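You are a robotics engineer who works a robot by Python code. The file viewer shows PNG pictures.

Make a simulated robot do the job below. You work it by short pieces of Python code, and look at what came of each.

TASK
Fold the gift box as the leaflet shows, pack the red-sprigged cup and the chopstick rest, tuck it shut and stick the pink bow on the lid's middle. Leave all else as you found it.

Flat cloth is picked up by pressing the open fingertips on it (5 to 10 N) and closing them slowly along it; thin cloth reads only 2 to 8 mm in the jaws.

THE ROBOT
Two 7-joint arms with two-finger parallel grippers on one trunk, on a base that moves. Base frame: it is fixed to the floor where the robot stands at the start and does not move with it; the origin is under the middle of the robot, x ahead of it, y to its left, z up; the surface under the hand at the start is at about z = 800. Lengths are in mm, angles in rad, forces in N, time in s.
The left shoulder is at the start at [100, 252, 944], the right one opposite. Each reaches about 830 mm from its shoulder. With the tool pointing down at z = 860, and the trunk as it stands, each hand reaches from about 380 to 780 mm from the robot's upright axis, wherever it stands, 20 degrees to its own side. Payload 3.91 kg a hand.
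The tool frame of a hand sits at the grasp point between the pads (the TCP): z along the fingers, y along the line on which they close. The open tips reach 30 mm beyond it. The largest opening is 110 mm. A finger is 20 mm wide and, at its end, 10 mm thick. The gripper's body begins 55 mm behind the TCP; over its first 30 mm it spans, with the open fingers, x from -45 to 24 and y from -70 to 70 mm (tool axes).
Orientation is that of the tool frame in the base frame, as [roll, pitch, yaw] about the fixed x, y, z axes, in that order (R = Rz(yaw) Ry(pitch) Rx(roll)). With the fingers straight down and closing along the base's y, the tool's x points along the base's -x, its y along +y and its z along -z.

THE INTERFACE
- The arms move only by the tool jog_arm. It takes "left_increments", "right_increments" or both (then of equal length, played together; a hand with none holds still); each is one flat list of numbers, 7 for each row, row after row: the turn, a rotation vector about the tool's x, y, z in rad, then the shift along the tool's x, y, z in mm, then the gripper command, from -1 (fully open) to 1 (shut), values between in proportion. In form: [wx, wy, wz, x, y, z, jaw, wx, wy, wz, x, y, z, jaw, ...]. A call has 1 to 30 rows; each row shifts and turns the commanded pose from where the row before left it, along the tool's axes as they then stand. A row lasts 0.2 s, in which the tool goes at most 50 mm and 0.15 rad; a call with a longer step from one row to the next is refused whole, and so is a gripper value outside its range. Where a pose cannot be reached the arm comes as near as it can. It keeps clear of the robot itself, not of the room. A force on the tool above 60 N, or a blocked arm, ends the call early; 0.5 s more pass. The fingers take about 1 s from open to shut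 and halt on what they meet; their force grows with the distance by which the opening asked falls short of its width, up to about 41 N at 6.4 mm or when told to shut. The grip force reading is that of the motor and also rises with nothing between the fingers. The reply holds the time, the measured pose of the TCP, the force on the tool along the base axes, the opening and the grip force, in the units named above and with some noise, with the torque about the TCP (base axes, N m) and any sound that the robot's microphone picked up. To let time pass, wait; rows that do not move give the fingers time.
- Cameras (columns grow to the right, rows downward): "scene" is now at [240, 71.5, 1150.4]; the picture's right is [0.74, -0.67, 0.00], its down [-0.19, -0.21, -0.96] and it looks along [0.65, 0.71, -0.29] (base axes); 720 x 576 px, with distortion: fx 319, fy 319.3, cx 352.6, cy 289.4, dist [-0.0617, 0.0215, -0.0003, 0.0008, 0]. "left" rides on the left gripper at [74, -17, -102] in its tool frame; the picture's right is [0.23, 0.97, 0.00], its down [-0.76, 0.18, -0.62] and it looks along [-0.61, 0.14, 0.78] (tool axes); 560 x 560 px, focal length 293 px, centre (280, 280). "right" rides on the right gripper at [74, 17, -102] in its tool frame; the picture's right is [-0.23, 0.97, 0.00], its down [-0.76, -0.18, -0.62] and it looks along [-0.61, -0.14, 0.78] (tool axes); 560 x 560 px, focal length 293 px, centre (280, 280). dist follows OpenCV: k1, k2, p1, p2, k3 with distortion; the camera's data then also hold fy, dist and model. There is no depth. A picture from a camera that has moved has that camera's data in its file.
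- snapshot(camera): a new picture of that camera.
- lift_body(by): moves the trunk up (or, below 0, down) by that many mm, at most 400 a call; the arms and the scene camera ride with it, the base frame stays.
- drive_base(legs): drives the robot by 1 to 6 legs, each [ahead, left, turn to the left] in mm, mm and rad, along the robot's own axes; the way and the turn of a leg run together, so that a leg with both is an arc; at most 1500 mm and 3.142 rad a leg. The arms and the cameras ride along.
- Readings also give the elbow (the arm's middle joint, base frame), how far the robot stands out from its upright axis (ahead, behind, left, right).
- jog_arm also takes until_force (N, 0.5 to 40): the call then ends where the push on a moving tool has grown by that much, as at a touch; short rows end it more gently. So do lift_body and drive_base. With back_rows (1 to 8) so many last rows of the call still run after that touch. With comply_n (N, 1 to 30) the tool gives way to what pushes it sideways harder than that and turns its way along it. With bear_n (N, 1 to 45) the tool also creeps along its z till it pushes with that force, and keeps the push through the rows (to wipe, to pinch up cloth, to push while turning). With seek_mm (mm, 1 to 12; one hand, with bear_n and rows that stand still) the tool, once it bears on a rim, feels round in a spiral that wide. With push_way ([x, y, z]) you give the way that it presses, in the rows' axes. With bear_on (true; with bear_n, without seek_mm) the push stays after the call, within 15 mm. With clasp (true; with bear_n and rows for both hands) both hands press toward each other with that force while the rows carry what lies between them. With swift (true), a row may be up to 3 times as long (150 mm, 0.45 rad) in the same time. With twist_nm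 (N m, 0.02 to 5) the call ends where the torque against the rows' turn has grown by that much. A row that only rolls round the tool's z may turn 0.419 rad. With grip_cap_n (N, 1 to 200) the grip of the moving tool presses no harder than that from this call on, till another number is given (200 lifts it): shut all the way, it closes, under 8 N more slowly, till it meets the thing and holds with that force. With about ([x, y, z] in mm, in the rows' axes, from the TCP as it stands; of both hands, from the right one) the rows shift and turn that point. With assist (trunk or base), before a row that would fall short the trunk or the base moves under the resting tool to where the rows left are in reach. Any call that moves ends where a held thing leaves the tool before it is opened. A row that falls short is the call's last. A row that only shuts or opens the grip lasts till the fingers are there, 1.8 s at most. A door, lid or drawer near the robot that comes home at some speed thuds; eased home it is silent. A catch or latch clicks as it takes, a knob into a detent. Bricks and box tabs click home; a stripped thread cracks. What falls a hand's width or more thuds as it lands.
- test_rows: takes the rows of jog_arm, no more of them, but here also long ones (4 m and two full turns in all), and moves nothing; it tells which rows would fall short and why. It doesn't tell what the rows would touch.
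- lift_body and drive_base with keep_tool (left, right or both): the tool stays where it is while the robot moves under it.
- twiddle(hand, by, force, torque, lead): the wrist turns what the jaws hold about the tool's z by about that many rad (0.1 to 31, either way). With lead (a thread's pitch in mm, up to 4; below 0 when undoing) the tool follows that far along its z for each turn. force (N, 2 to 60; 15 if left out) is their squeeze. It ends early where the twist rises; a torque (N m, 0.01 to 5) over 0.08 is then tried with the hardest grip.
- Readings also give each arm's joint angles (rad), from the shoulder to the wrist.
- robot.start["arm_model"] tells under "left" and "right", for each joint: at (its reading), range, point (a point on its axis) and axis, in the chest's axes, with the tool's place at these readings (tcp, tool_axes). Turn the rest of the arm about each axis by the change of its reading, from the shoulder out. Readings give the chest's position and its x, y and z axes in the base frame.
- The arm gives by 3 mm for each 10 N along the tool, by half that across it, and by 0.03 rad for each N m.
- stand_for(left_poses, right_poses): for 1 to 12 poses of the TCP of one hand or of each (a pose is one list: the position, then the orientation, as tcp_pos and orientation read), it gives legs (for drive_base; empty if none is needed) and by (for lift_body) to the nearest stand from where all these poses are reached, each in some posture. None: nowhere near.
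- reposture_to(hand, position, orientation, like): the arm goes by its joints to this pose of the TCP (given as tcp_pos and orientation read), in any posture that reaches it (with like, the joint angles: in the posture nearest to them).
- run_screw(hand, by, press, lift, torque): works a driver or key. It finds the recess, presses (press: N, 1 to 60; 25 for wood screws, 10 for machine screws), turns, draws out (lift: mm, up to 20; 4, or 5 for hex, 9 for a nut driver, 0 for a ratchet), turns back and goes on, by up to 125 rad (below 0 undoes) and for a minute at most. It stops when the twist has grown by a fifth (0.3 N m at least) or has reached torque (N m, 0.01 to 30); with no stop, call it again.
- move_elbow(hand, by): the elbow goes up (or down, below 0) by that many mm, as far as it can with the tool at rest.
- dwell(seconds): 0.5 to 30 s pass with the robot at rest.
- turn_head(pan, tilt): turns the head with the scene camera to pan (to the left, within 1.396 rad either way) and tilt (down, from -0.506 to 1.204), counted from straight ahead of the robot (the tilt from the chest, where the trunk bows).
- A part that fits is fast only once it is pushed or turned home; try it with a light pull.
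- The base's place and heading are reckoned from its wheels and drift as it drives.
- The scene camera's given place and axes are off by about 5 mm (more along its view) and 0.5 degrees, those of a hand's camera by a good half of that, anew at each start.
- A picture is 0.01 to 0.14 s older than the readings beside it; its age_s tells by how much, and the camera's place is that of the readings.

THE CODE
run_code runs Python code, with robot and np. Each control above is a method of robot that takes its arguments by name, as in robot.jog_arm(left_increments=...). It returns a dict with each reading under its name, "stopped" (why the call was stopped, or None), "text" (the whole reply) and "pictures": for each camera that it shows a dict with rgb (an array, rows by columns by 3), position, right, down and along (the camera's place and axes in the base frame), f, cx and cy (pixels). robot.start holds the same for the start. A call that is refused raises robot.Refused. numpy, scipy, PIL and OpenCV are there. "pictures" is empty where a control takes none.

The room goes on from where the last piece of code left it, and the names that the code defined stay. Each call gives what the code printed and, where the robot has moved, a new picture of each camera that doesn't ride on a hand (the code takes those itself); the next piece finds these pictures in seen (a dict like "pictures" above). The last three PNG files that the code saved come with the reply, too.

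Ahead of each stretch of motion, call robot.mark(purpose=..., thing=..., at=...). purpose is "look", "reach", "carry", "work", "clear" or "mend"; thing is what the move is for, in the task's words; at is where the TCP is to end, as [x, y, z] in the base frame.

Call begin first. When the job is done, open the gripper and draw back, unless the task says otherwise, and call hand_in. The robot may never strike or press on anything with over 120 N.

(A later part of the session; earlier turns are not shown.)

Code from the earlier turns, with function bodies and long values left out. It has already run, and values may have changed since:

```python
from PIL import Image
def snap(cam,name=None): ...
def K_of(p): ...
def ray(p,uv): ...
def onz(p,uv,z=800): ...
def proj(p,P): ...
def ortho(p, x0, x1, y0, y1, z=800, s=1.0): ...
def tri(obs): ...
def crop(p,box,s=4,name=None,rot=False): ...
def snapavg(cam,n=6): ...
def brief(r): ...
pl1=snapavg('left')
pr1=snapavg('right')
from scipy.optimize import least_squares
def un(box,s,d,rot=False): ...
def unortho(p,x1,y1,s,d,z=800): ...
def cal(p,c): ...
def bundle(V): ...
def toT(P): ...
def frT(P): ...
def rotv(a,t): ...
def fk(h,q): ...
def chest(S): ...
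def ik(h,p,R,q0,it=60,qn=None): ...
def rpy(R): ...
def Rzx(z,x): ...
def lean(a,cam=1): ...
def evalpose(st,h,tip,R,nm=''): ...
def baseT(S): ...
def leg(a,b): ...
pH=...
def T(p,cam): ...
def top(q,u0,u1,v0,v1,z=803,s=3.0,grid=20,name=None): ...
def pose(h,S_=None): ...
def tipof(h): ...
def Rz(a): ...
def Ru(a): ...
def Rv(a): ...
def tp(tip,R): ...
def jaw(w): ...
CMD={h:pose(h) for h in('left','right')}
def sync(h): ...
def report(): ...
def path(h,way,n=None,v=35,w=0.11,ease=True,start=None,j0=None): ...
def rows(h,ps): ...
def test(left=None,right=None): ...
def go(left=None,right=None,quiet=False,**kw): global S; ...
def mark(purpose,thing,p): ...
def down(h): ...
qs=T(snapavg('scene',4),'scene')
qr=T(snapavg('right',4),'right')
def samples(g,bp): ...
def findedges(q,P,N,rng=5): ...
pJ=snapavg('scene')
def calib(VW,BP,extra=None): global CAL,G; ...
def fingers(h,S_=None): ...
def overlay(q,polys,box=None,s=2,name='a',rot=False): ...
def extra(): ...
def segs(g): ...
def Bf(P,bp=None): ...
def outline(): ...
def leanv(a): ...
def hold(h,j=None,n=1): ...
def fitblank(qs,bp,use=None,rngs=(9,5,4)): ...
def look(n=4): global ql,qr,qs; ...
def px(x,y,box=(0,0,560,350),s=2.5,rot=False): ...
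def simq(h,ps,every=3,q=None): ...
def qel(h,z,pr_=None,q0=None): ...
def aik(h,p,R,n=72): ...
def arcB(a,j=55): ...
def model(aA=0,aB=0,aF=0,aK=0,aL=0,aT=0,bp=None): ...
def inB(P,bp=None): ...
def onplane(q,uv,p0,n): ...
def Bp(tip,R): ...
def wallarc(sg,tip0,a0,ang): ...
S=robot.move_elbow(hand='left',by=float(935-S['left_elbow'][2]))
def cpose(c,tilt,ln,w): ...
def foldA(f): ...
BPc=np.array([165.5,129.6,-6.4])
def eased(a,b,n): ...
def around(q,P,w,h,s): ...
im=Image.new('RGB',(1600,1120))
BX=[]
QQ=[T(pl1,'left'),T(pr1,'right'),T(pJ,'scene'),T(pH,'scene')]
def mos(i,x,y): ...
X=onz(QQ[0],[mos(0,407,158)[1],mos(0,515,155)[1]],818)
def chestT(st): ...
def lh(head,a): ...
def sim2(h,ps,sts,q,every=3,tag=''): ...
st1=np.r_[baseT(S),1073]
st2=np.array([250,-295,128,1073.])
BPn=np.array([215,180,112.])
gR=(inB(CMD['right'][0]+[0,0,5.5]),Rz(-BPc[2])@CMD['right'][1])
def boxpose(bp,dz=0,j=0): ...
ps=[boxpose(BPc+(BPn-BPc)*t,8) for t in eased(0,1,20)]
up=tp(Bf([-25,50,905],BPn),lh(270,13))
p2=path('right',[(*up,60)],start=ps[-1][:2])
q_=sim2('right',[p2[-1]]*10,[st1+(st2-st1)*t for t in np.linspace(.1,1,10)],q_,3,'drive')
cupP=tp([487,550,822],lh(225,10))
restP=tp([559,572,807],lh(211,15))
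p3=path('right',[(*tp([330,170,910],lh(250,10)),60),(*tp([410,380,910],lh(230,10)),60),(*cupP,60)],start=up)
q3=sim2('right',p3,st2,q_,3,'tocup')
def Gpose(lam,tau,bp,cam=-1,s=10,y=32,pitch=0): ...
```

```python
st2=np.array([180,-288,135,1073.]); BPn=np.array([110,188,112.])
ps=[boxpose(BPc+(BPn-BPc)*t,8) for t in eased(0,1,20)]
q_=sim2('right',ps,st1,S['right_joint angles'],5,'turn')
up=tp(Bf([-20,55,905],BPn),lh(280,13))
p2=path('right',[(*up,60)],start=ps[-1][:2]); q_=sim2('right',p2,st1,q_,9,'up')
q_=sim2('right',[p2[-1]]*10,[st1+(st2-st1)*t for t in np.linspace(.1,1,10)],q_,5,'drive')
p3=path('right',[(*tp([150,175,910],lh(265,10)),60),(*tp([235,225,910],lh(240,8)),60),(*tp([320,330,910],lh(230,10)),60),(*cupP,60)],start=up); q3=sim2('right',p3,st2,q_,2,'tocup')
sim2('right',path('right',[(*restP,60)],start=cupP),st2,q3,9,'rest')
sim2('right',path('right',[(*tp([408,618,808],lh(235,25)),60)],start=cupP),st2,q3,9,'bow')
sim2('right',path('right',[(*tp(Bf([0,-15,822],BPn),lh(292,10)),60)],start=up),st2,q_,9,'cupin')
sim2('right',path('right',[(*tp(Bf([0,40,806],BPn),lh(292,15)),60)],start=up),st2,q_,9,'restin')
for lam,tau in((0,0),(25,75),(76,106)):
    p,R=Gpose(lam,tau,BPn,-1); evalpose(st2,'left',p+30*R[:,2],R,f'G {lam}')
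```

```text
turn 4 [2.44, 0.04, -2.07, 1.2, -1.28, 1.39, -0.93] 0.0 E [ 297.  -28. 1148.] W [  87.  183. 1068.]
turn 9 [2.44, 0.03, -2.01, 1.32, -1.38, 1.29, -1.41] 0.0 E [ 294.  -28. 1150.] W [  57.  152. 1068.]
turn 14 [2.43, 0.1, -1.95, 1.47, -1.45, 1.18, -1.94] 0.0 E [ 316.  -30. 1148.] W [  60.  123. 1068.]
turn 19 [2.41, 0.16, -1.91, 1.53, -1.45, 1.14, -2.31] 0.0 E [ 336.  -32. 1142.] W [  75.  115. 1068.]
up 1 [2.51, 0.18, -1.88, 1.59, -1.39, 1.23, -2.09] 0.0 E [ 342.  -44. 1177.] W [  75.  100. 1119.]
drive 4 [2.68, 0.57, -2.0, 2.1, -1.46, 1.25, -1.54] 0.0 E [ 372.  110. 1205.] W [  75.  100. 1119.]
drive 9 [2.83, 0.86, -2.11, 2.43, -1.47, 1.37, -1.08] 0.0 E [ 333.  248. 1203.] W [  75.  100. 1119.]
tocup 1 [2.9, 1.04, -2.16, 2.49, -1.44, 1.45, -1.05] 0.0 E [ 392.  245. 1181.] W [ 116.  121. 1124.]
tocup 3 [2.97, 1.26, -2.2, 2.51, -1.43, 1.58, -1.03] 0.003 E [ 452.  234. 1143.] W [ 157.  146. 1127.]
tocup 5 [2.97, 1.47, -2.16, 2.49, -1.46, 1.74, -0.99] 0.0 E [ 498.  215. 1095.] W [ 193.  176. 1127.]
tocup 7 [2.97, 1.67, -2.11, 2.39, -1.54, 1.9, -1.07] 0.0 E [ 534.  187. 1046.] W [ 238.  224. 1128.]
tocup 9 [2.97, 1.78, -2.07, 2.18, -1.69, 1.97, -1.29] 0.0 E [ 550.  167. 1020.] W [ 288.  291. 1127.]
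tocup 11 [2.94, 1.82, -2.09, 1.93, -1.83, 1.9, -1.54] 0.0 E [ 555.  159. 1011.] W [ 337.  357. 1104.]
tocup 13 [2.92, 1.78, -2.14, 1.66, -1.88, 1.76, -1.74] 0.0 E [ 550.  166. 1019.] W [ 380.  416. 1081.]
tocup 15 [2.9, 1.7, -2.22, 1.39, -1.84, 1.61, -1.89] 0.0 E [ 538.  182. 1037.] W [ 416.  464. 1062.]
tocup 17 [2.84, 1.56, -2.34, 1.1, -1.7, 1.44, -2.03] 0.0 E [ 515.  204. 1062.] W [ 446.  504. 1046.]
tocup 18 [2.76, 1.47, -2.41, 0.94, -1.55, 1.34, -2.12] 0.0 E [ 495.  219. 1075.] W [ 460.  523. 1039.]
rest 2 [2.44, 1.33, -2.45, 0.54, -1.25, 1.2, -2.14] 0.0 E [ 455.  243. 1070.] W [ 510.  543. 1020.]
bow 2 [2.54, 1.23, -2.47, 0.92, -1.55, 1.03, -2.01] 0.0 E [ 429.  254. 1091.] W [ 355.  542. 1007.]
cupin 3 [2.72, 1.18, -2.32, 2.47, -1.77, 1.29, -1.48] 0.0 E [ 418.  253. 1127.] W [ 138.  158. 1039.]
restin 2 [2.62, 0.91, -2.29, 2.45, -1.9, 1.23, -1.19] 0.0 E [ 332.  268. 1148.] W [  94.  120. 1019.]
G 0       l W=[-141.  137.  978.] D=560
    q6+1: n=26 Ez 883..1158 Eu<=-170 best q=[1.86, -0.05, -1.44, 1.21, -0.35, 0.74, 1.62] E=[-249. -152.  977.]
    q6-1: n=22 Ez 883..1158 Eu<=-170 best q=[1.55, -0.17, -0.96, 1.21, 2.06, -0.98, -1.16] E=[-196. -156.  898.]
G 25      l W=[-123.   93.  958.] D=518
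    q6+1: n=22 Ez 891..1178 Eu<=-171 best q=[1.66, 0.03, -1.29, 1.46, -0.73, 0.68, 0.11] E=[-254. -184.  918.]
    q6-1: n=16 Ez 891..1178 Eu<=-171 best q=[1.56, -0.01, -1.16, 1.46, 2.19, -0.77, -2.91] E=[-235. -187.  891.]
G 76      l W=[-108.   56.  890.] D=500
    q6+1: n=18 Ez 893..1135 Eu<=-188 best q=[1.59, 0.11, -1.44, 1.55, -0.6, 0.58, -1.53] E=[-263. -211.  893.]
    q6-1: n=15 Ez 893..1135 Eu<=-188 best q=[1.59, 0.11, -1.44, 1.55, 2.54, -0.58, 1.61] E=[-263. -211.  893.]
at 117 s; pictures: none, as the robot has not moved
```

```python
BPn=np.array([102,200,112.])
Rpk=Rzx([np.cos(.35),np.sin(.35),-.5],[-.35,.9,-.1])
l4=[(*CMD['left'],20)]+path('left',[(*Bp([-47,-50,897],leanv(42)),24),(*tp([-150,80,960],Rpk),30)],v=30,j0=20)
ql_=sim2('left',l4,st1,S['left_joint angles'],3,'park')
cp,cR=chestT(st2); p,R,_,_=fk('left',ql_); pk2=(cR@p+cp,cR@R); print(pk2[0])
l5=path('left',[(*Gpose(-4,0,BPn,-1,y=170),30),(*Gpose(-4,0,BPn,-1),30)],start=pk2); ql2=sim2('left',l5,st2,ql_,4,'toG')
sim2('left',[(*Gpose(np.interp(t,[0,.6,1],[-4,15,76]),np.interp(t,[0,.6,1],[0,100,106]),BPn,-1),0) for t in np.linspace(0,1,24)],st2,ql2,4,'G')
test(left=l4)
```

```text
park 2 [2.54, 0.02, -1.94, 1.98, -2.02, 1.39, 2.08] 0.0 E [-170.   24. 1184.] W [  98.  -54. 1052.]
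park 5 [2.54, 0.36, -1.89, 2.24, -2.08, 1.25, 2.17] 0.0 E [-283.   27. 1180.] W [   0.  -42. 1079.]
park 8 [2.49, 0.9, -1.87, 2.43, -2.07, 0.9, 2.06] 0.0 E [-445.  -33. 1134.] W [-140.  -16. 1086.]
park 11 [2.49, 1.34, -1.91, 2.41, -1.62, 0.58, 1.59] 0.0 E [-533. -138. 1089.] W [-258.    3. 1075.]
park 14 [2.44, 1.56, -1.89, 2.32, -1.0, 0.54, 1.02] 0.0 E [-557. -202. 1063.] W [-335.   13. 1058.]
[-299.9 -151.6  973.4]
toG 3 [2.41, 1.24, -1.88, 2.2, -0.83, 0.54, 1.23] 0.0 E [-363. -534. 1090.] W [-345. -227. 1064.]
toG 7 [2.26, 0.84, -1.77, 1.91, -0.46, 0.63, 1.31] 0.0 E [-387. -401. 1087.] W [-334.  -99. 1049.]
toG 11 [2.07, 0.4, -1.65, 1.44, -0.14, 0.86, 1.43] 0.0 E [-351. -259. 1040.] W [-303.   44. 1004.]
toG 15 [1.99, 0.08, -1.61, 1.15, -0.02, 0.89, 1.5] 0.0 E [-285. -173. 1014.] W [-222.  127.  978.]
toG 18 [1.98, -0.09, -1.61, 1.08, -0.02, 0.8, 1.5] 0.0 E [-241. -138. 1011.] W [-152.  156.  978.]
G 3 [1.93, -0.06, -1.53, 1.15, -0.17, 0.76, 1.13] 0.0 E [-248. -146.  996.] W [-148.  146.  978.]
G 7 [1.84, -0.03, -1.43, 1.23, -0.36, 0.74, 0.64] 0.0 E [-251. -156.  972.] W [-143.  133.  973.]
G 11 [1.75, -0.02, -1.34, 1.28, -0.56, 0.74, 0.15] 0.0 E [-248. -164.  945.] W [-139.  124.  966.]
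G 15 [1.65, -0.01, -1.26, 1.36, -0.74, 0.75, -0.33] 0.0 E [-244. -177.  917.] W [-133.  109.  956.]
G 19 [1.52, 0.03, -1.21, 1.48, -0.9, 0.74, -0.77] 0.0 E [-239. -200.  880.] W [-122.   81.  928.]
G 23 [1.38, 0.03, -1.15, 1.49, -1.03, 0.8, -1.29] 0.0 E [-220. -219.  844.] W [-116.   68.  890.]
test: every row is in reach
at 117 s; pictures: scene
```

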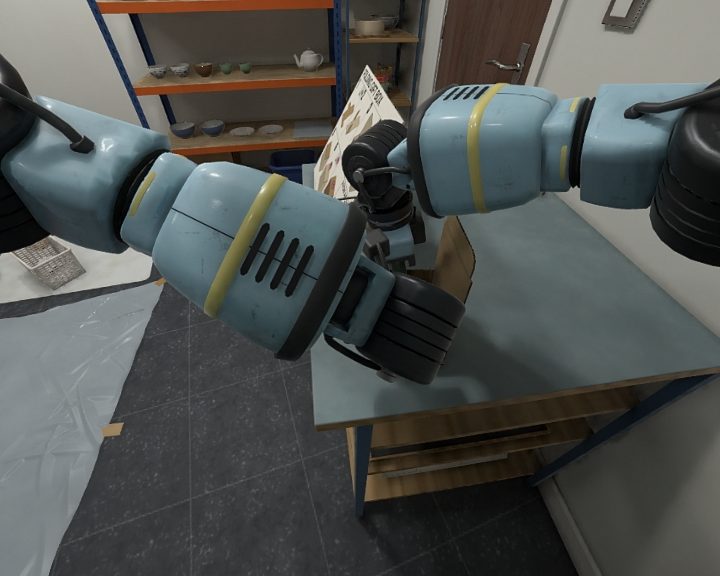

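```python
Rpk=Rz(12)@Rzx([np.cos(.35),np.sin(.35),-.5],[-.35,.9,-.1])
l4=[(*CMD['left'],22)]*2+path('left',[(*Bp([-47,-50,897],leanv(42)),24),(*tp([-170,150,960],Rpk),30)],v=32,j0=22)
r4=[(CMD['right'][0]+[0,0,4],CMD['right'][1],0)]*len(l4)
ql_=sim2('left',l4,st1,S['left_joint angles'],30,'park')
if test(l4,r4):
    mark('clear','gift box front wall',l4[-1][0]); go(left=l4,right=r4)
    ps=[boxpose(BPc,4)]+[boxpose(BPc+(BPn-BPc)*t,8) for t in eased(0,1,21)]+[boxpose(BPn,3),boxpose(BPn,0.5)]
    if test(right=ps):
        mark('carry','gift box',ps[-1][0]); go(right=ps)
    look(2); overlay(qr,[],(0,0,560,350),2.5,'b',True)
```

```text
park 15 [2.45, 1.48, -1.92, 2.21, -1.25, 0.45, 1.32] 0.0 E [-550. -177. 1071.] W [-337.   46. 1058.]
test: every row is in reach
t 120.9 stopped None ["left joints allow a turn about the tool's z of: [4.363, -1.571]", "right joints allow a turn about the tool's z of: [3.84, -2.269]"]
l tip [-167.7  148.6  961.9] err [ 2.1 -1.4  1.7] [ 0.2 -0.3 -0.2] F [ 0.7 -0.7  1.3] M [0.01, 0.02, 0.04] open 31.3 0.1 elb [-550. -178. 1072.] q [2.4, 1.46, -1.87, 2.2, -1.26, 0.44, 1.32]
r tip [168.7 191.4 846.8] err [1.2 1.9 3. ] [-0.  -0.1 -0.1] F [ 0.6 -0.8  4.1] M [0.01, -0.03, -0.02] open 1.9 25.2 elb [ 309.  -34. 1145.] q [2.42, 0.08, -2.11, 1.15, -1.22, 1.43, -0.65]
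test: every row is in reach
t 126.0 stopped None ["right joints allow a turn about the tool's z of: [5.76, -0.524]"]
l tip [-168.3  147.8  960. ] err [ 1.6 -2.2 -0.1] [ 0.2 -0.2 -0.2] F [ 1.1  0.2 -0.1] M [-0.03, -0.01, -0.02] open 31.3 0.0 elb [-550. -178. 1072.] q [2.4, 1.46, -1.87, 2.2, -1.26, 0.44, 1.32]
r tip [ 50.3 174.3 849.1] err [2.  1.  3.3] [-0.1  0.   0.2] F [0.2 0.4 0.1] M [-0.02, 0.01, -0.03] open 2.0 24.5 elb [ 325.  -31. 1132.] q [2.37, 0.13, -1.9, 1.44, -1.45, 1.15, -2.37]
at 126 s; pictures: scene, b.png
```

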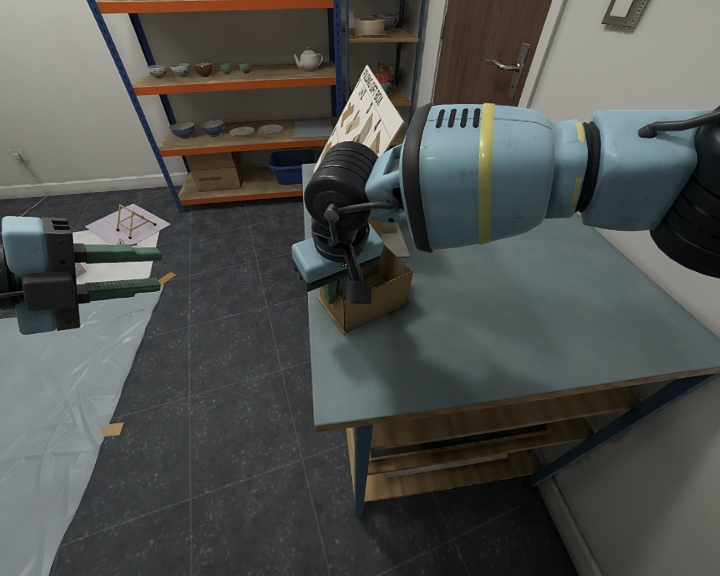

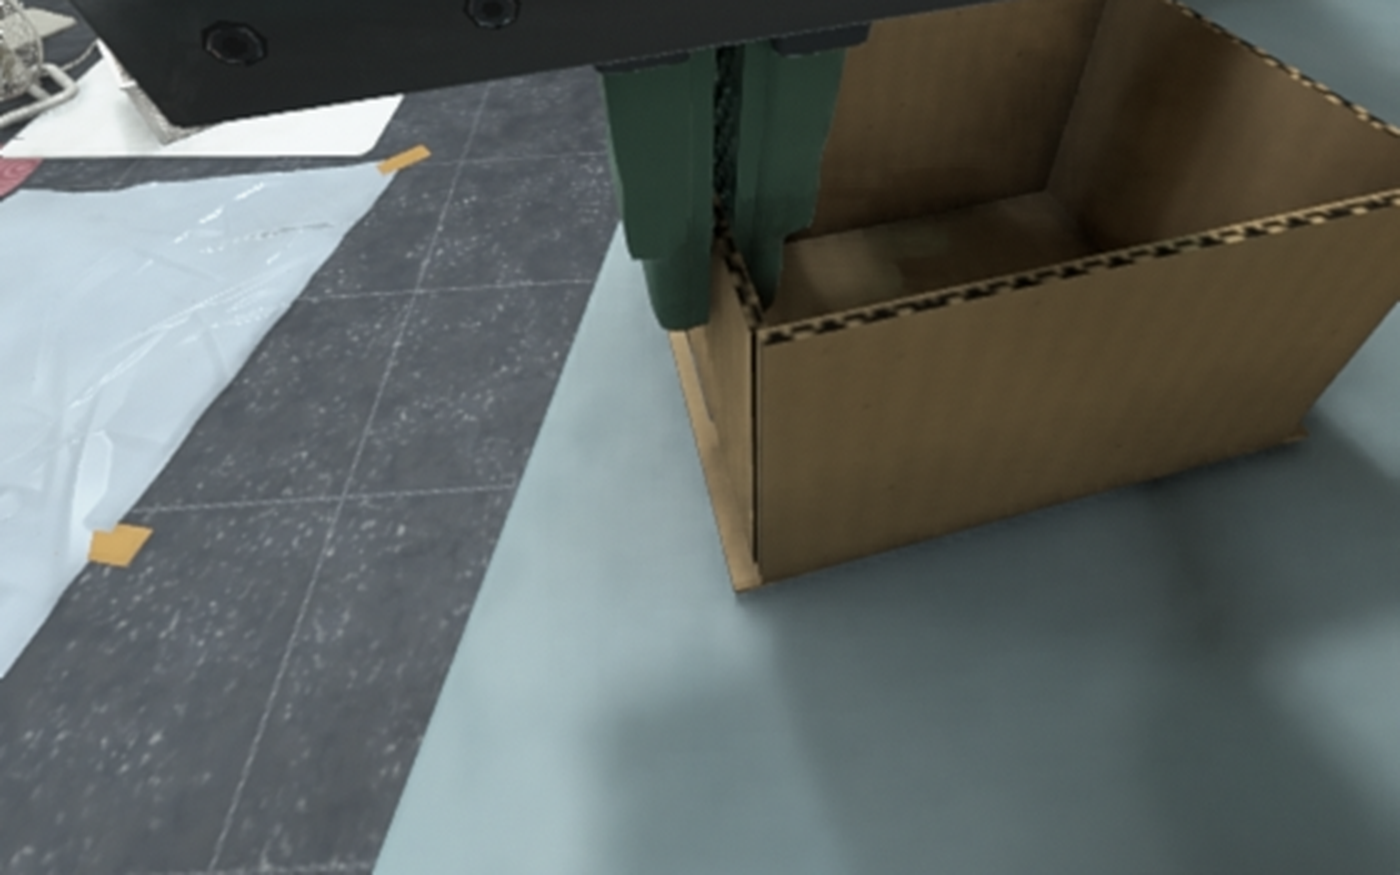

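```python
BPc=BPn+[1.5,0,0]
ps=[boxpose(BPn,-2,0),boxpose(BPn,-2,22),boxpose(BPn,0,22)]
way=tp([300,230,910],lh(250,8))
ps+=path('right',[(*tp(Bf([-18,60,900],BPn),lh(290,13)),24),(*tp(Bf([-30,-70,912],BPn),lh(280,12)),50),(*way,84)],start=ps[-1][:2],j0=22,v=28)
q_=sim2('right',ps,st1,S['right_joint angles'],5,'out')
q_=sim2('right',[ps[-1]]*10,[st1+(st2-st1)*t for t in np.linspace(.1,1,10)],q_,2,'drive')
q_=sim2('right',path('right',[(*tp([470,525,890],lh(228,6)),84)],start=way),st2,q_,2,'cup')
if test(right=ps):
    mark('clear','gift box',way[0]); go(right=ps)
look(); overlay(qs,model(90,90,90,90,-4).values(),(270,150,470,350),5,'a')
```

```text
out 4 [2.44, 0.15, -1.86, 1.5, -1.42, 1.2, -2.31] 0.0 E [ 332.  -35. 1154.] W [  69.  118. 1099.]
out 9 [2.48, 0.39, -1.89, 1.47, -1.37, 1.27, -2.38] 0.0 E [ 407.  -63. 1162.] W [ 192.  156. 1127.]
out 14 [2.47, 0.46, -1.96, 1.25, -1.32, 1.37, -2.21] 0.0 E [ 430.  -72. 1154.] W [ 290.  201. 1128.]
drive 1 [2.58, 0.76, -2.03, 1.61, -1.38, 1.37, -1.97] 0.0 E [ 488.  -32. 1163.] W [ 290.  201. 1128.]
drive 3 [2.71, 1.04, -2.1, 1.9, -1.45, 1.43, -1.78] 0.0 E [ 531.   11. 1153.] W [ 290.  201. 1128.]
drive 5 [2.83, 1.33, -2.14, 2.13, -1.52, 1.58, -1.62] 0.0 E [ 562.   56. 1118.] W [ 290.  201. 1128.]
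drive 7 [2.94, 1.62, -2.12, 2.33, -1.56, 1.8, -1.49] 0.0 E [ 573.  102. 1058.] W [ 290.  201. 1128.]
drive 9 [2.91, 1.88, -1.93, 2.49, -1.54, 2.01, -1.39] 0.0 E [ 565.  143. 1002.] W [ 290.  201. 1128.]
cup 1 [2.87, 1.92, -1.91, 2.33, -1.64, 2.0, -1.54] 0.0 E [571. 134. 997.] W [ 315.  249. 1125.]
cup 3 [2.86, 1.91, -1.92, 2.08, -1.74, 1.96, -1.71] 0.0 E [ 570.  135. 1000.] W [ 350.  315. 1121.]
cup 5 [2.85, 1.82, -1.95, 1.74, -1.81, 1.88, -1.88] 0.0 E [ 560.  154. 1017.] W [ 393.  394. 1116.]
cup 7 [2.83, 1.69, -2.01, 1.38, -1.8, 1.76, -2.01] 0.0 E [ 540.  180. 1044.] W [ 429.  460. 1112.]
cup 9 [2.79, 1.55, -2.09, 1.05, -1.72, 1.64, -2.13] 0.0 E [ 511.  207. 1071.] W [ 455.  508. 1109.]
test: every row is in reach
t 129.6 stopped None ["right joints allow a turn about the tool's z of: [5.411, -0.698]"]
l tip [-168.4  147.8  960.1] err [ 1.5 -2.1 -0. ] [ 0.2 -0.2 -0.2] F [-0.2 -0.   0. ] M [-0.01, 0.0, 0.03] open 31.3 0.2 elb [-552. -175. 1069.] q [2.4, 1.47, -1.87, 2.2, -1.26, 0.44, 1.33]
r tip [304.  228.9 910.2] err [ 4.2 -1.   0.2] [-0.2  0.4 -0.2] F [ 0.2 -0.7  0.3] M [0.02, 0.02, -0.01] open 83.7 0.0 elb [ 426.  -75. 1156.] q [2.47, 0.46, -1.98, 1.22, -1.3, 1.36, -2.24]
at 130 s; pictures: scene, a.png
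```

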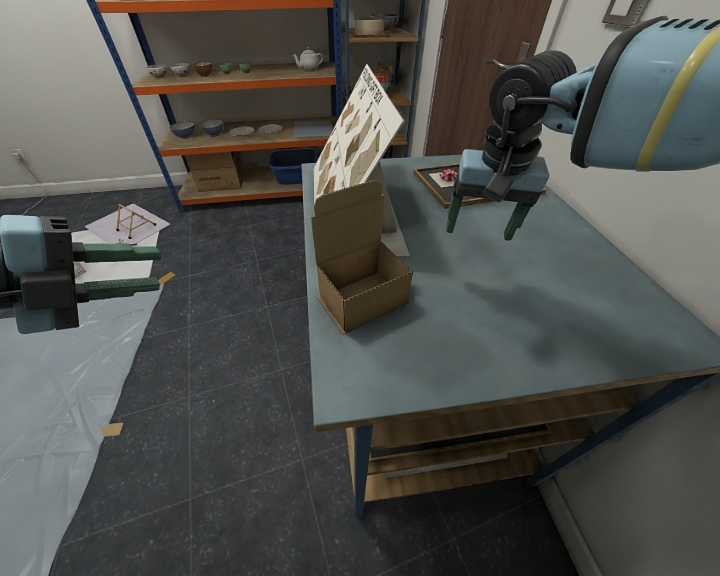

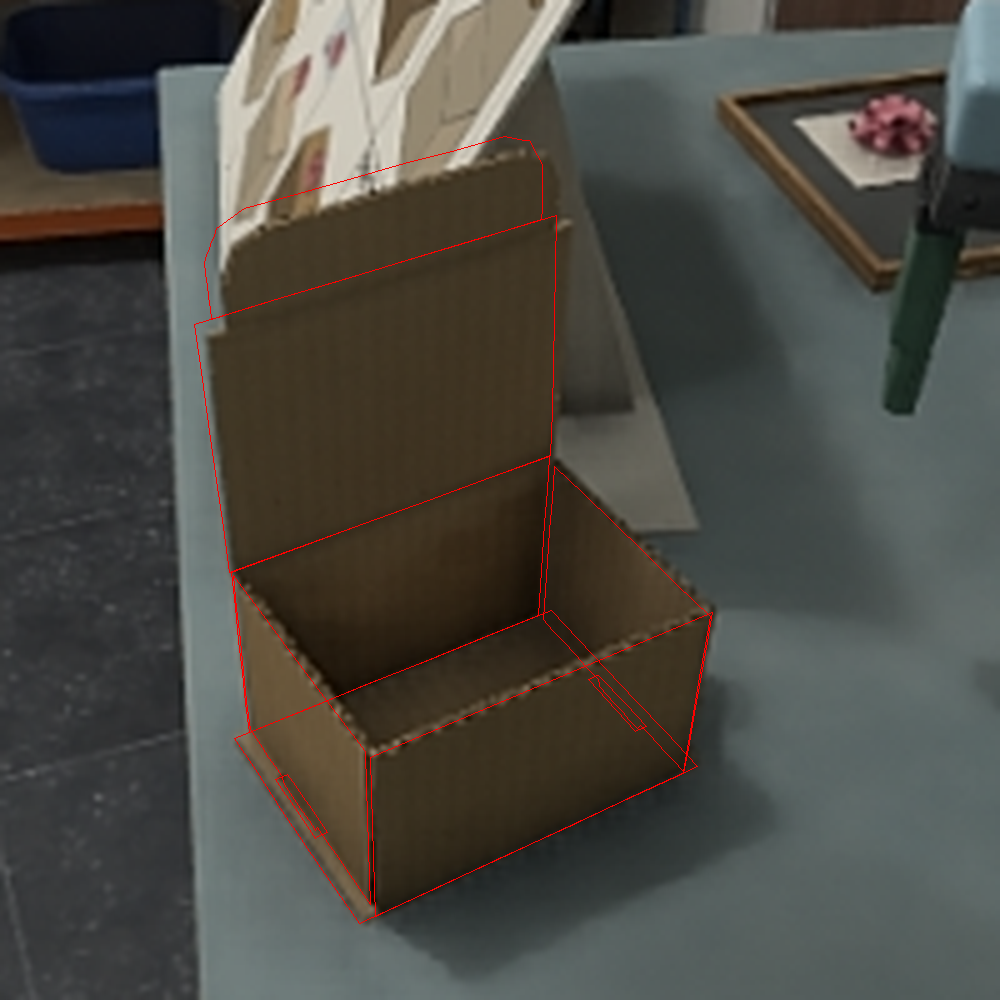

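```python
stm=np.array([50,-305,112,1073.])
q_=sim2('right',hold('right',n=8),[st1+(stm-st1)*t for t in np.linspace(1/8,1,8)],S['right_joint angles'],2,'leg1')
q2_=sim2('right',hold('right',n=8),[stm+(st2-stm)*t for t in np.linspace(1/8,1,8)],q_,2,'leg2 direct')
w2=tp([420,440,905],lh(232,6))
q_=sim2('right',path('right',[(*w2,84)]),stm,q_,4,'fw')
q_=sim2('right',[(*w2,84)]*8,[stm+(st2-stm)*t for t in np.linspace(1/8,1,8)],q_,2,'leg2')
```

```text
leg1 1 [2.58, 0.72, -2.04, 1.55, -1.36, 1.35, -2.05] 0.0 E [ 470.  -46. 1165.] W [ 290.  201. 1128.]
leg1 3 [2.68, 0.96, -2.1, 1.8, -1.42, 1.39, -1.91] 0.0 E [ 502.  -21. 1159.] W [ 290.  201. 1128.]
leg1 5 [2.8, 1.22, -2.15, 2.01, -1.49, 1.5, -1.81] 0.0 E [ 527.    4. 1134.] W [ 290.  201. 1128.]
leg1 7 [2.91, 1.5, -2.16, 2.19, -1.56, 1.67, -1.74] 0.0 E [ 543.   30. 1085.] W [ 290.  201. 1128.]
leg2 direct 1 [2.95, 1.61, -2.13, 2.28, -1.57, 1.77, -1.64] 0.0 E [ 555.   59. 1059.] W [ 290.  201. 1128.]
leg2 direct 3 [2.97, 1.72, -2.09, 2.36, -1.57, 1.87, -1.56] 0.0 E [ 562.   89. 1035.] W [ 290.  201. 1128.]
leg2 direct 5 [2.97, 1.81, -2.04, 2.43, -1.56, 1.95, -1.47] 0.0 E [ 564.  117. 1014.] W [ 290.  201. 1128.]
leg2 direct 7 [2.91, 1.88, -1.93, 2.49, -1.54, 2.01, -1.39] 0.0 E [ 565.  143. 1002.] W [ 290.  201. 1128.]
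fw 3 [2.81, 1.33, -2.2, 1.62, -1.53, 1.55, -1.98] 0.0 E [ 514.   66. 1113.] W [ 358.  332. 1125.]
fw 6 [2.64, 1.1, -2.21, 1.06, -1.38, 1.46, -2.2] 0.0 E [ 459.  118. 1130.] W [ 406.  422. 1124.]
leg2 1 [2.77, 1.28, -2.24, 1.24, -1.48, 1.52, -2.09] 0.0 E [ 495.  126. 1118.] W [ 406.  422. 1124.]
leg2 3 [2.89, 1.45, -2.24, 1.38, -1.6, 1.63, -2.0] 0.0 E [ 523.  138. 1092.] W [ 406.  422. 1124.]
leg2 5 [2.97, 1.63, -2.17, 1.5, -1.73, 1.76, -1.94] 0.0 E [ 540.  153. 1055.] W [ 406.  422. 1124.]
leg2 7 [2.97, 1.78, -2.04, 1.59, -1.83, 1.89, -1.9] 0.0 E [ 549.  168. 1022.] W [ 406.  422. 1124.]
at 130 s; pictures: none, as the robot has not moved
```

```python
stm=np.array([12,-308,110,1073.])
mark('reach','red-sprigged cup',cupP[0])
S=robot.drive_base(legs=[leg(baseT(S),stm[:3])],keep_tool='right'); sync('left'); report(); print(baseT(S))
if not S['stopped']:
    ps=path('right',[(*w2,84)])
    if test(right=ps):
        go(right=ps)
        S=robot.drive_base(legs=[leg(baseT(S),st2[:3])],keep_tool='right'); sync('left'); report(); print(baseT(S),S['stands out'],S['chest position'])
look(); overlay(qr,[],None,2,'a',True)
```

```text
t 134.3 stopped None []
l tip [-396.9   91.1  961. ] err [0. 0. 0.] [0. 0. 0.] F [-0.3  0.3  0.3] M [-0.02, -0.01, 0.01] open 31.3 0.0 elb [-585. -376. 1071.] q [2.4, 1.46, -1.87, 2.2, -1.26, 0.44, 1.32]
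r tip [304.  227.8 908.9] err [ 4.1 -2.  -1.1] [-0.2  0.3 -0.1] F [-0.4  0.7 -0.1] M [-0.01, -0.01, 0.01] open 83.7 0.0 elb [ 517.   -8. 1077.] q [2.83, 1.53, -2.07, 2.12, -1.58, 1.68, -1.88]
[   9.  -312.4  109.9]
test: every row is in reach
t 136.1 stopped None ["right joints allow a turn about the tool's z of: [5.236, -0.524]"]
l tip [-397.    91.5  960.9] err [-0.1  0.3 -0.1] [0. 0. 0.] F [-0.2 -0.2 -0.6] M [0.02, -0.02, -0.03] open 31.3 0.0 elb [-585. -376. 1075.] q [2.49, 1.46, -1.96, 2.2, -1.25, 0.43, 1.32]
r tip [421.4 437.6 901.5] err [ 1.8 -2.1 -3.4] [-0.4  0.7 -0.1] F [-0.5 -0.5 -0.4] M [-0.02, -0.04, 0.03] open 83.7 0.0 elb [ 422.  110. 1103.] q [2.4, 1.06, -1.85, 0.85, -1.5, 1.55, -2.36]
t 140.3 stopped None []
l tip [-356.4  -90.6  960. ] err [0. 0. 0.] [0. 0. 0.] F [ 0.1  1.1 -1. ] M [-0.01, -0.01, 0.02] open 31.3 0.0 elb [-333. -592. 1072.] q [2.49, 1.46, -1.96, 2.2, -1.25, 0.43, 1.32]
r tip [426.4 437.5 901.8] err [ 6.6 -2.5 -3.2] [ 0.   0.3 -0.2] F [ 0.3 -0.7 -0.2] M [0.03, 0.0, 0.01] open 83.7 0.1 elb [ 560.  161. 1040.] q [2.65, 1.76, -1.81, 1.6, -1.76, 1.81, -1.88]
[ 174.6 -286.6  134.5] [531.0, 311.0, 650.0, 720.0] [597.8, -452.2, 1074.0]
at 140 s; pictures: scene, a.png
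```

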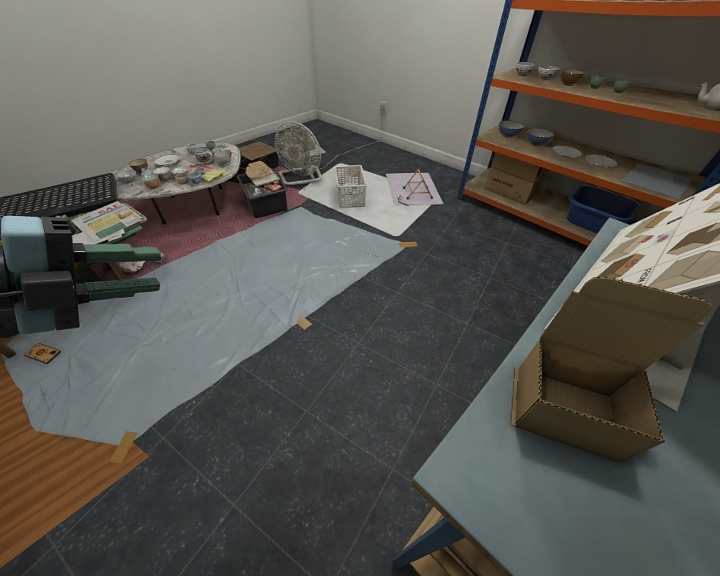

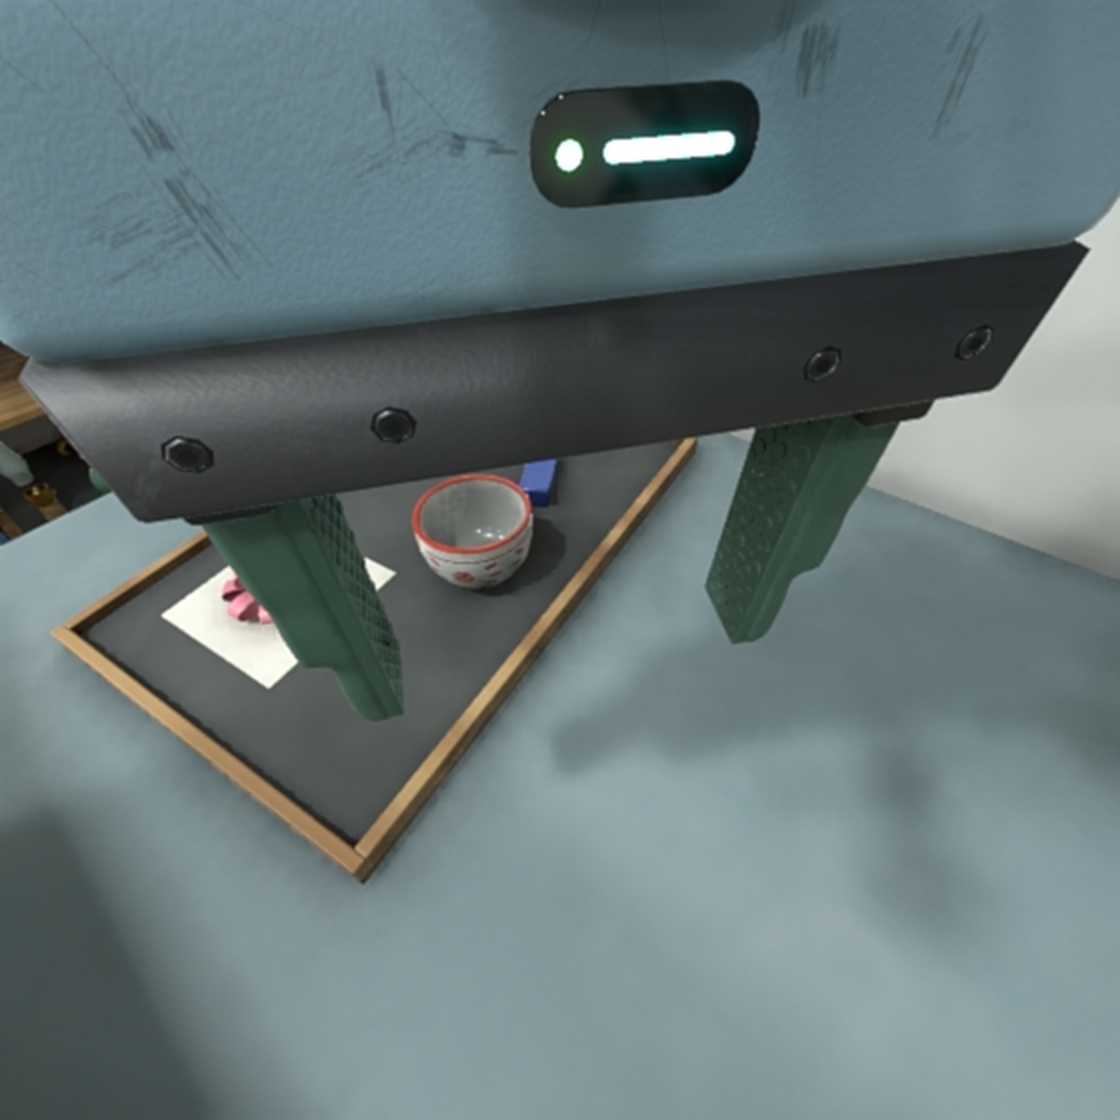

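```python
sync('right'); qs0=qs
mark('look','gift box and tray',CMD['right'][0])
S=robot.turn_head(pan=-0.72,tilt=0.72); print(S['head pan, tilt'])
look(); qrA=qr
def circ(c,r,n=36): a=np.linspace(0,2*np.pi,n+1); return np.array(c,float)+r*np.c_[np.cos(a),np.sin(a),0*a]
overlay(qs0,model(90,90,90,90,0).values(),(500,265,720,475),5,'a')
overlay(qr,[circ([487.2,550.4,844],29.7),[(535,557,819),(584,587,819)]],(260,240,400,350),8,'b',True)
c=proj(qs,[[485,585,815]])[0].astype(int); bT=(c[0]-70,c[1]-45,c[0]+70,c[1]+45); print(bT)
overlay(qs,[circ([487.2,550.4,844],29.7),[(535,557,819),(584,587,819)],circ([408.5,618,816],25)],bT,8,'c')
```

```text
[-0.723, 0.721]
(np.int64(463), np.int64(193), np.int64(603), np.int64(283))
at 142 s; pictures: scene, a.png, b.png, c.png
```

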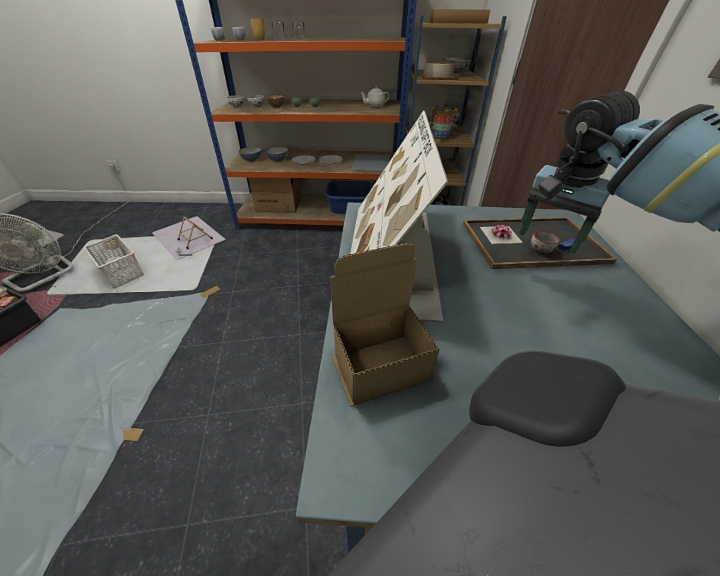

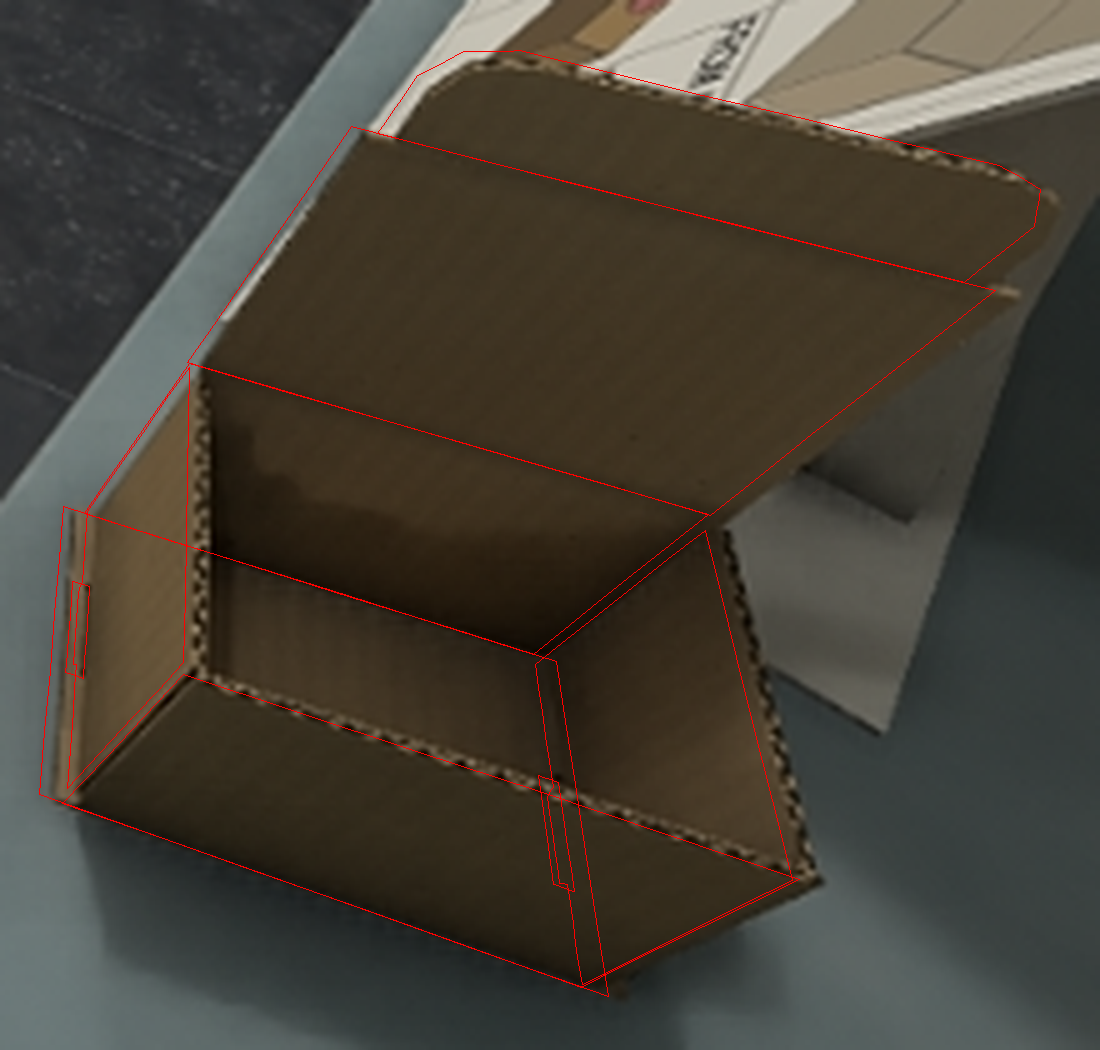

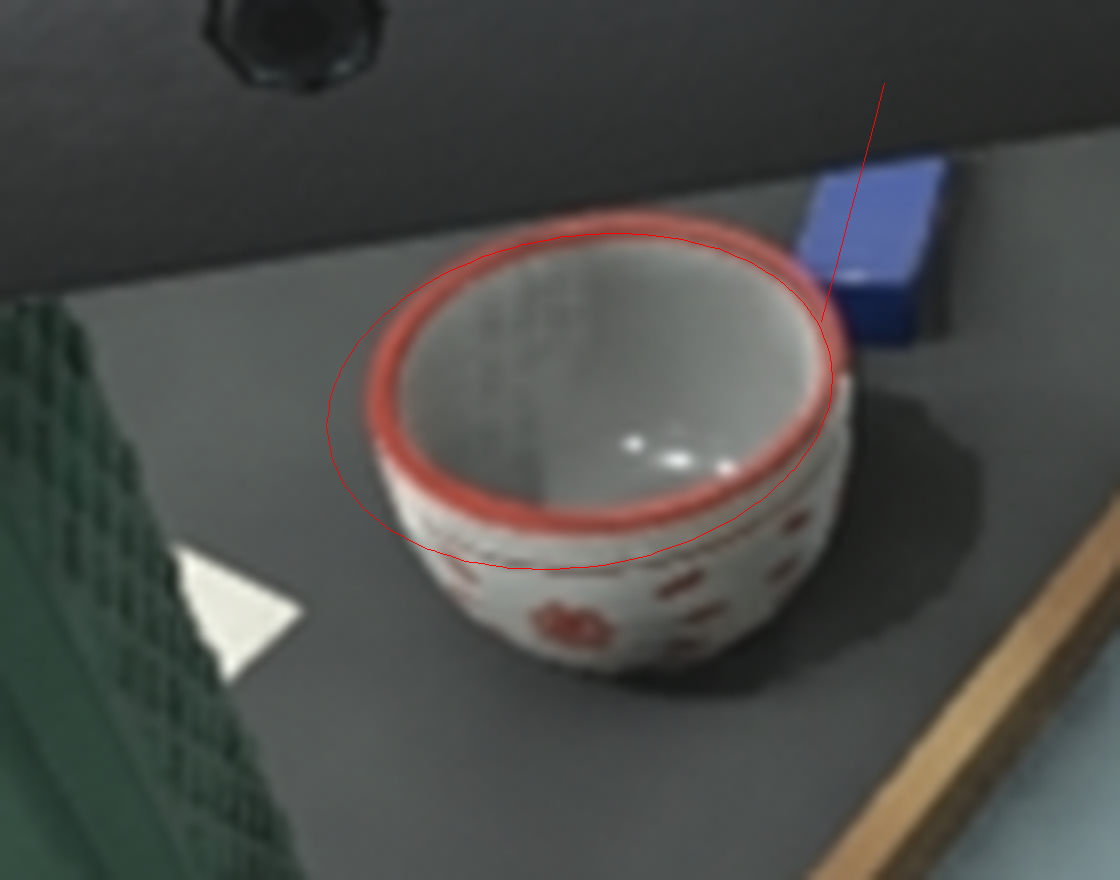

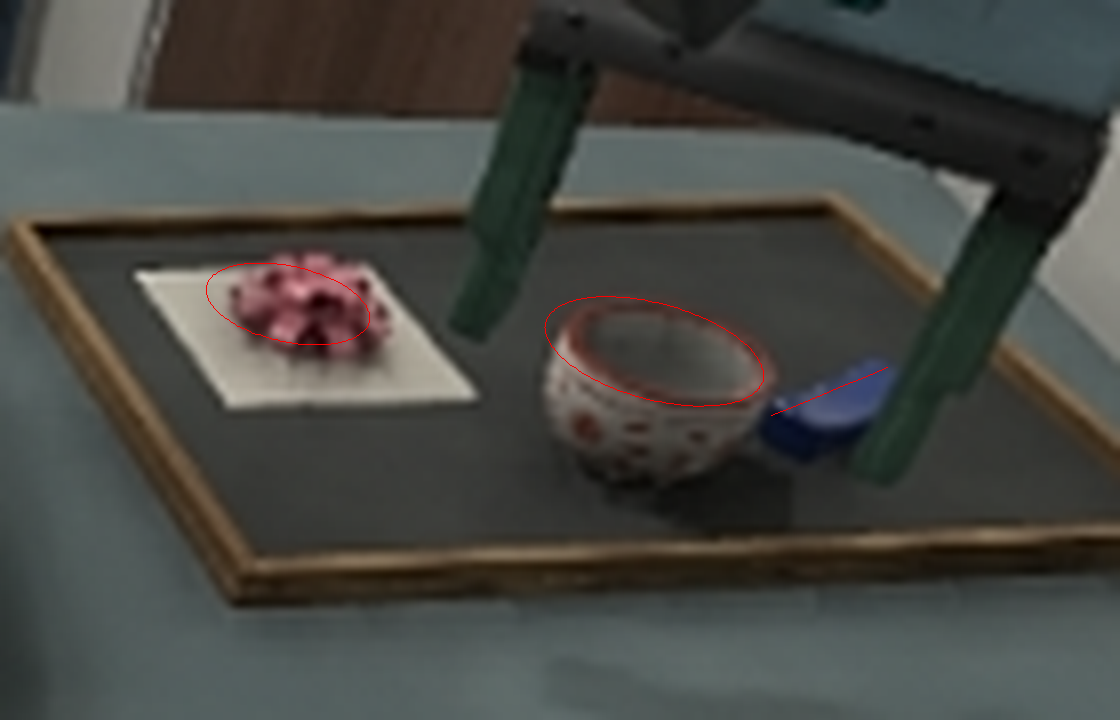

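```python
def fitc(P):
    A=np.c_[2*P[:,:2],np.ones(len(P))]; s=np.linalg.lstsq(A,(P[:,:2]**2).sum(1),rcond=None)[0]; return s[:2],np.sqrt(s[2]+s[0]**2+s[1]**2)
rimA=[px(*a,(260,240,400,350),8,True) for a in [(365,395),(410,298),(510,232),(630,209),(760,235),(830,300),(849,370),(800,460),(690,520),(570,533),(450,508),(385,455)]]
for z in(841,844,847): print(z,fitc(onz(qrA,rimA,z)))
print(onz(qrA,[px(853,283,(260,240,400,350),8,True),px(882,167,(260,240,400,350),8,True)],819))
def fitbox(obs,bp):
    s=least_squares(lambda b:np.concatenate([(proj(q,Bf(P,b))-np.array(uv)).ravel() for q,P,uv in obs]),bp); print('box',np.round(s.x,2).tolist(),np.round(s.fun,1)); return s.x
bx=(500,265,720,475)
BPc=fitbox([(qs0,[(-47,62.3,878.4),(-47.5,-62.3,878.4),(46,61.5,877),(43,-61.5,876.3),(-47,68,802.4)],[px(*a,bx,5) for a in [(197,676),(818,880),(203,370),(727,533),(55,797)]])],BPc)
RR=lh(211,18)
ps=path('right',[(*tp([520,535,885],lh(215,16)),50),(*tp([553,567,850],RR),44)]); simq('right',ps,3)
if test(right=ps):
    mark('reach','chopstick rest',tp([560,571,810],RR)[0]); go(right=ps)
look(); overlay(qr,fingers('right'),(150,110,410,330),5,'a',True)
```

```text
841 (array([495. , 554.2]), np.float64(29.60968541369334))
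844 (array([492.8, 551.4]), np.float64(29.131561800539217))
847 (array([490.5, 548.6]), np.float64(28.653438187384033))
[[544.  559.  819. ]
 [567.2 573.3 819. ]]
box [106.61, 202.84, 111.83] [ 0.5 -0.4  0.5  0.8  0.3  0.1 -1.4  0.1 -0.  -0.6]
0 [2.64, 1.75, -1.82, 1.53, -1.8, 1.78, -1.89] 0.0 E [ 558.  165. 1043.] W [ 424.  433. 1117.]
3 [2.58, 1.59, -1.9, 1.09, -1.9, 1.58, -1.92] 0.0 E [ 525.  199. 1065.] W [ 471.  501. 1095.]
5 [2.46, 1.46, -2.0, 0.78, -1.76, 1.39, -1.98] 0.0 E [ 493.  224. 1072.] W [ 495.  532. 1059.]
test: every row is in reach
t 143.4 stopped None ["right joints allow a turn about the tool's z of: [4.887, -0.873]"]
l tip [-356.1  -90.6  960.3] err [0.3 0.  0.3] [0. 0. 0.] F [ 0.2 -0.9 -0.7] M [0.02, 0.04, -0.03] open 31.3 0.1 elb [-333. -592. 1072.] q [2.49, 1.46, -1.96, 2.2, -1.25, 0.43, 1.32]
r tip [553.9 568.8 846.8] err [ 1.   1.8 -3.1] [-0.1  0.1  0.2] F [-0.4  0.2  0.2] M [0.0, -0.03, 0.03] open 43.9 0.0 elb [ 490.  229. 1069.] q [2.35, 1.45, -1.89, 0.76, -1.76, 1.39, -2.0]
at 143 s; pictures: scene, a.png
```

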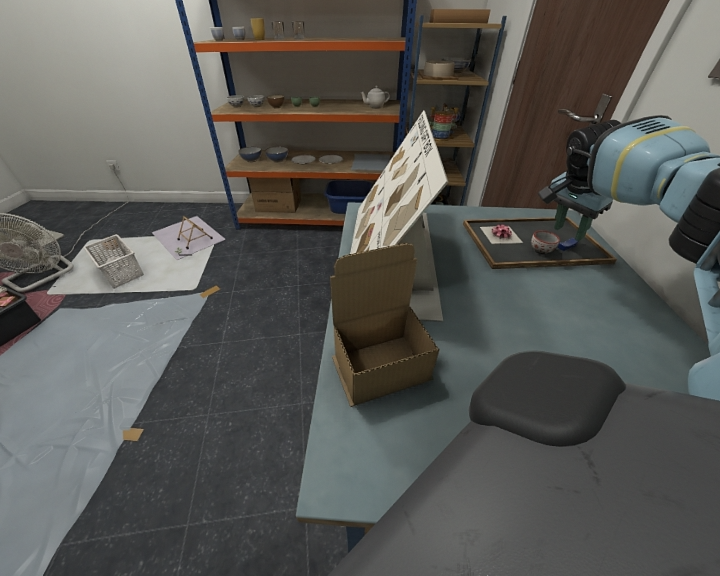

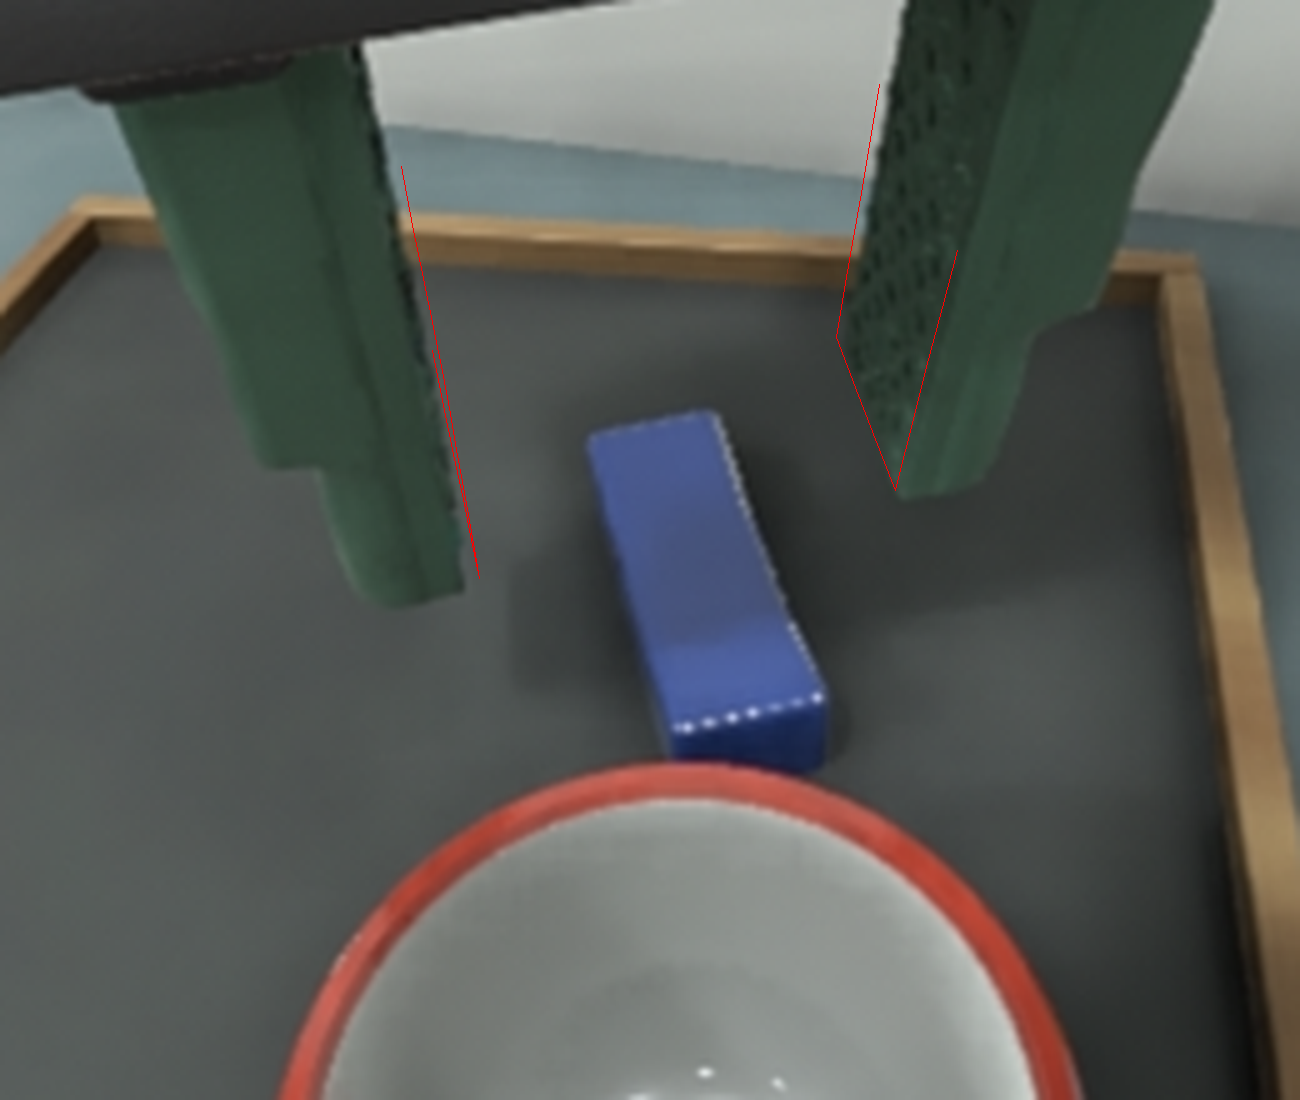

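```python
b=(150,110,410,330); P=lambda *a:px(*a,b,5,True)
print(tri([(qr,P(824,695)),(qrA,px(913,283,(260,240,400,350),8,True))]), tri([(qr,P(824,770)),(qrA,px(914,344,(260,240,400,350),8,True))]))
for z in(817,819,821):
    C=onz(qr,[P(585,435),P(718,408),P(826,695),P(672,730)],z); d=(C[0]+C[1]-C[2]-C[3])/2; print(z,C.mean(0),np.linalg.norm(d),np.degrees(np.arctan2(d[1],d[0])),np.linalg.norm(C[0]-C[1]),np.linalg.norm(C[2]-C[3]))
rimB=[P(*a) for a in[(277,1098),(330,965),(430,845),(560,780),(690,760),(830,782),(950,860),(1035,970),(1084,1098)]]
for z in(841,844,847): print(z,fitc(onz(qr,rimB,z)))
```

```text
(array([547.2, 550.5, 821.2]), [0.09096747250135512, 0.09096747250135724]) (array([545.8, 550.1, 810.9]), [0.3301085798208296, 0.3301085798210667])
817 [568.3 571.9 817. ] 51.694361257522615 30.76034742256377 19.226395698826384 17.809395672909417
819 [566.5 571.3 819. ] 50.92596421312566 30.760347422563807 18.94061006824695 17.544672661256637
821 [564.6 570.6 821. ] 50.157567168728775 30.76034742256387 18.654824437667518 17.279949649603818
841 (array([493.3, 549.2]), np.float64(29.438589190302878))
844 (array([492. , 548.6]), np.float64(28.63972142294394))
847 (array([490.6, 547.9]), np.float64(27.840853655567955))
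at 143 s; pictures: none, as the robot has not moved
```

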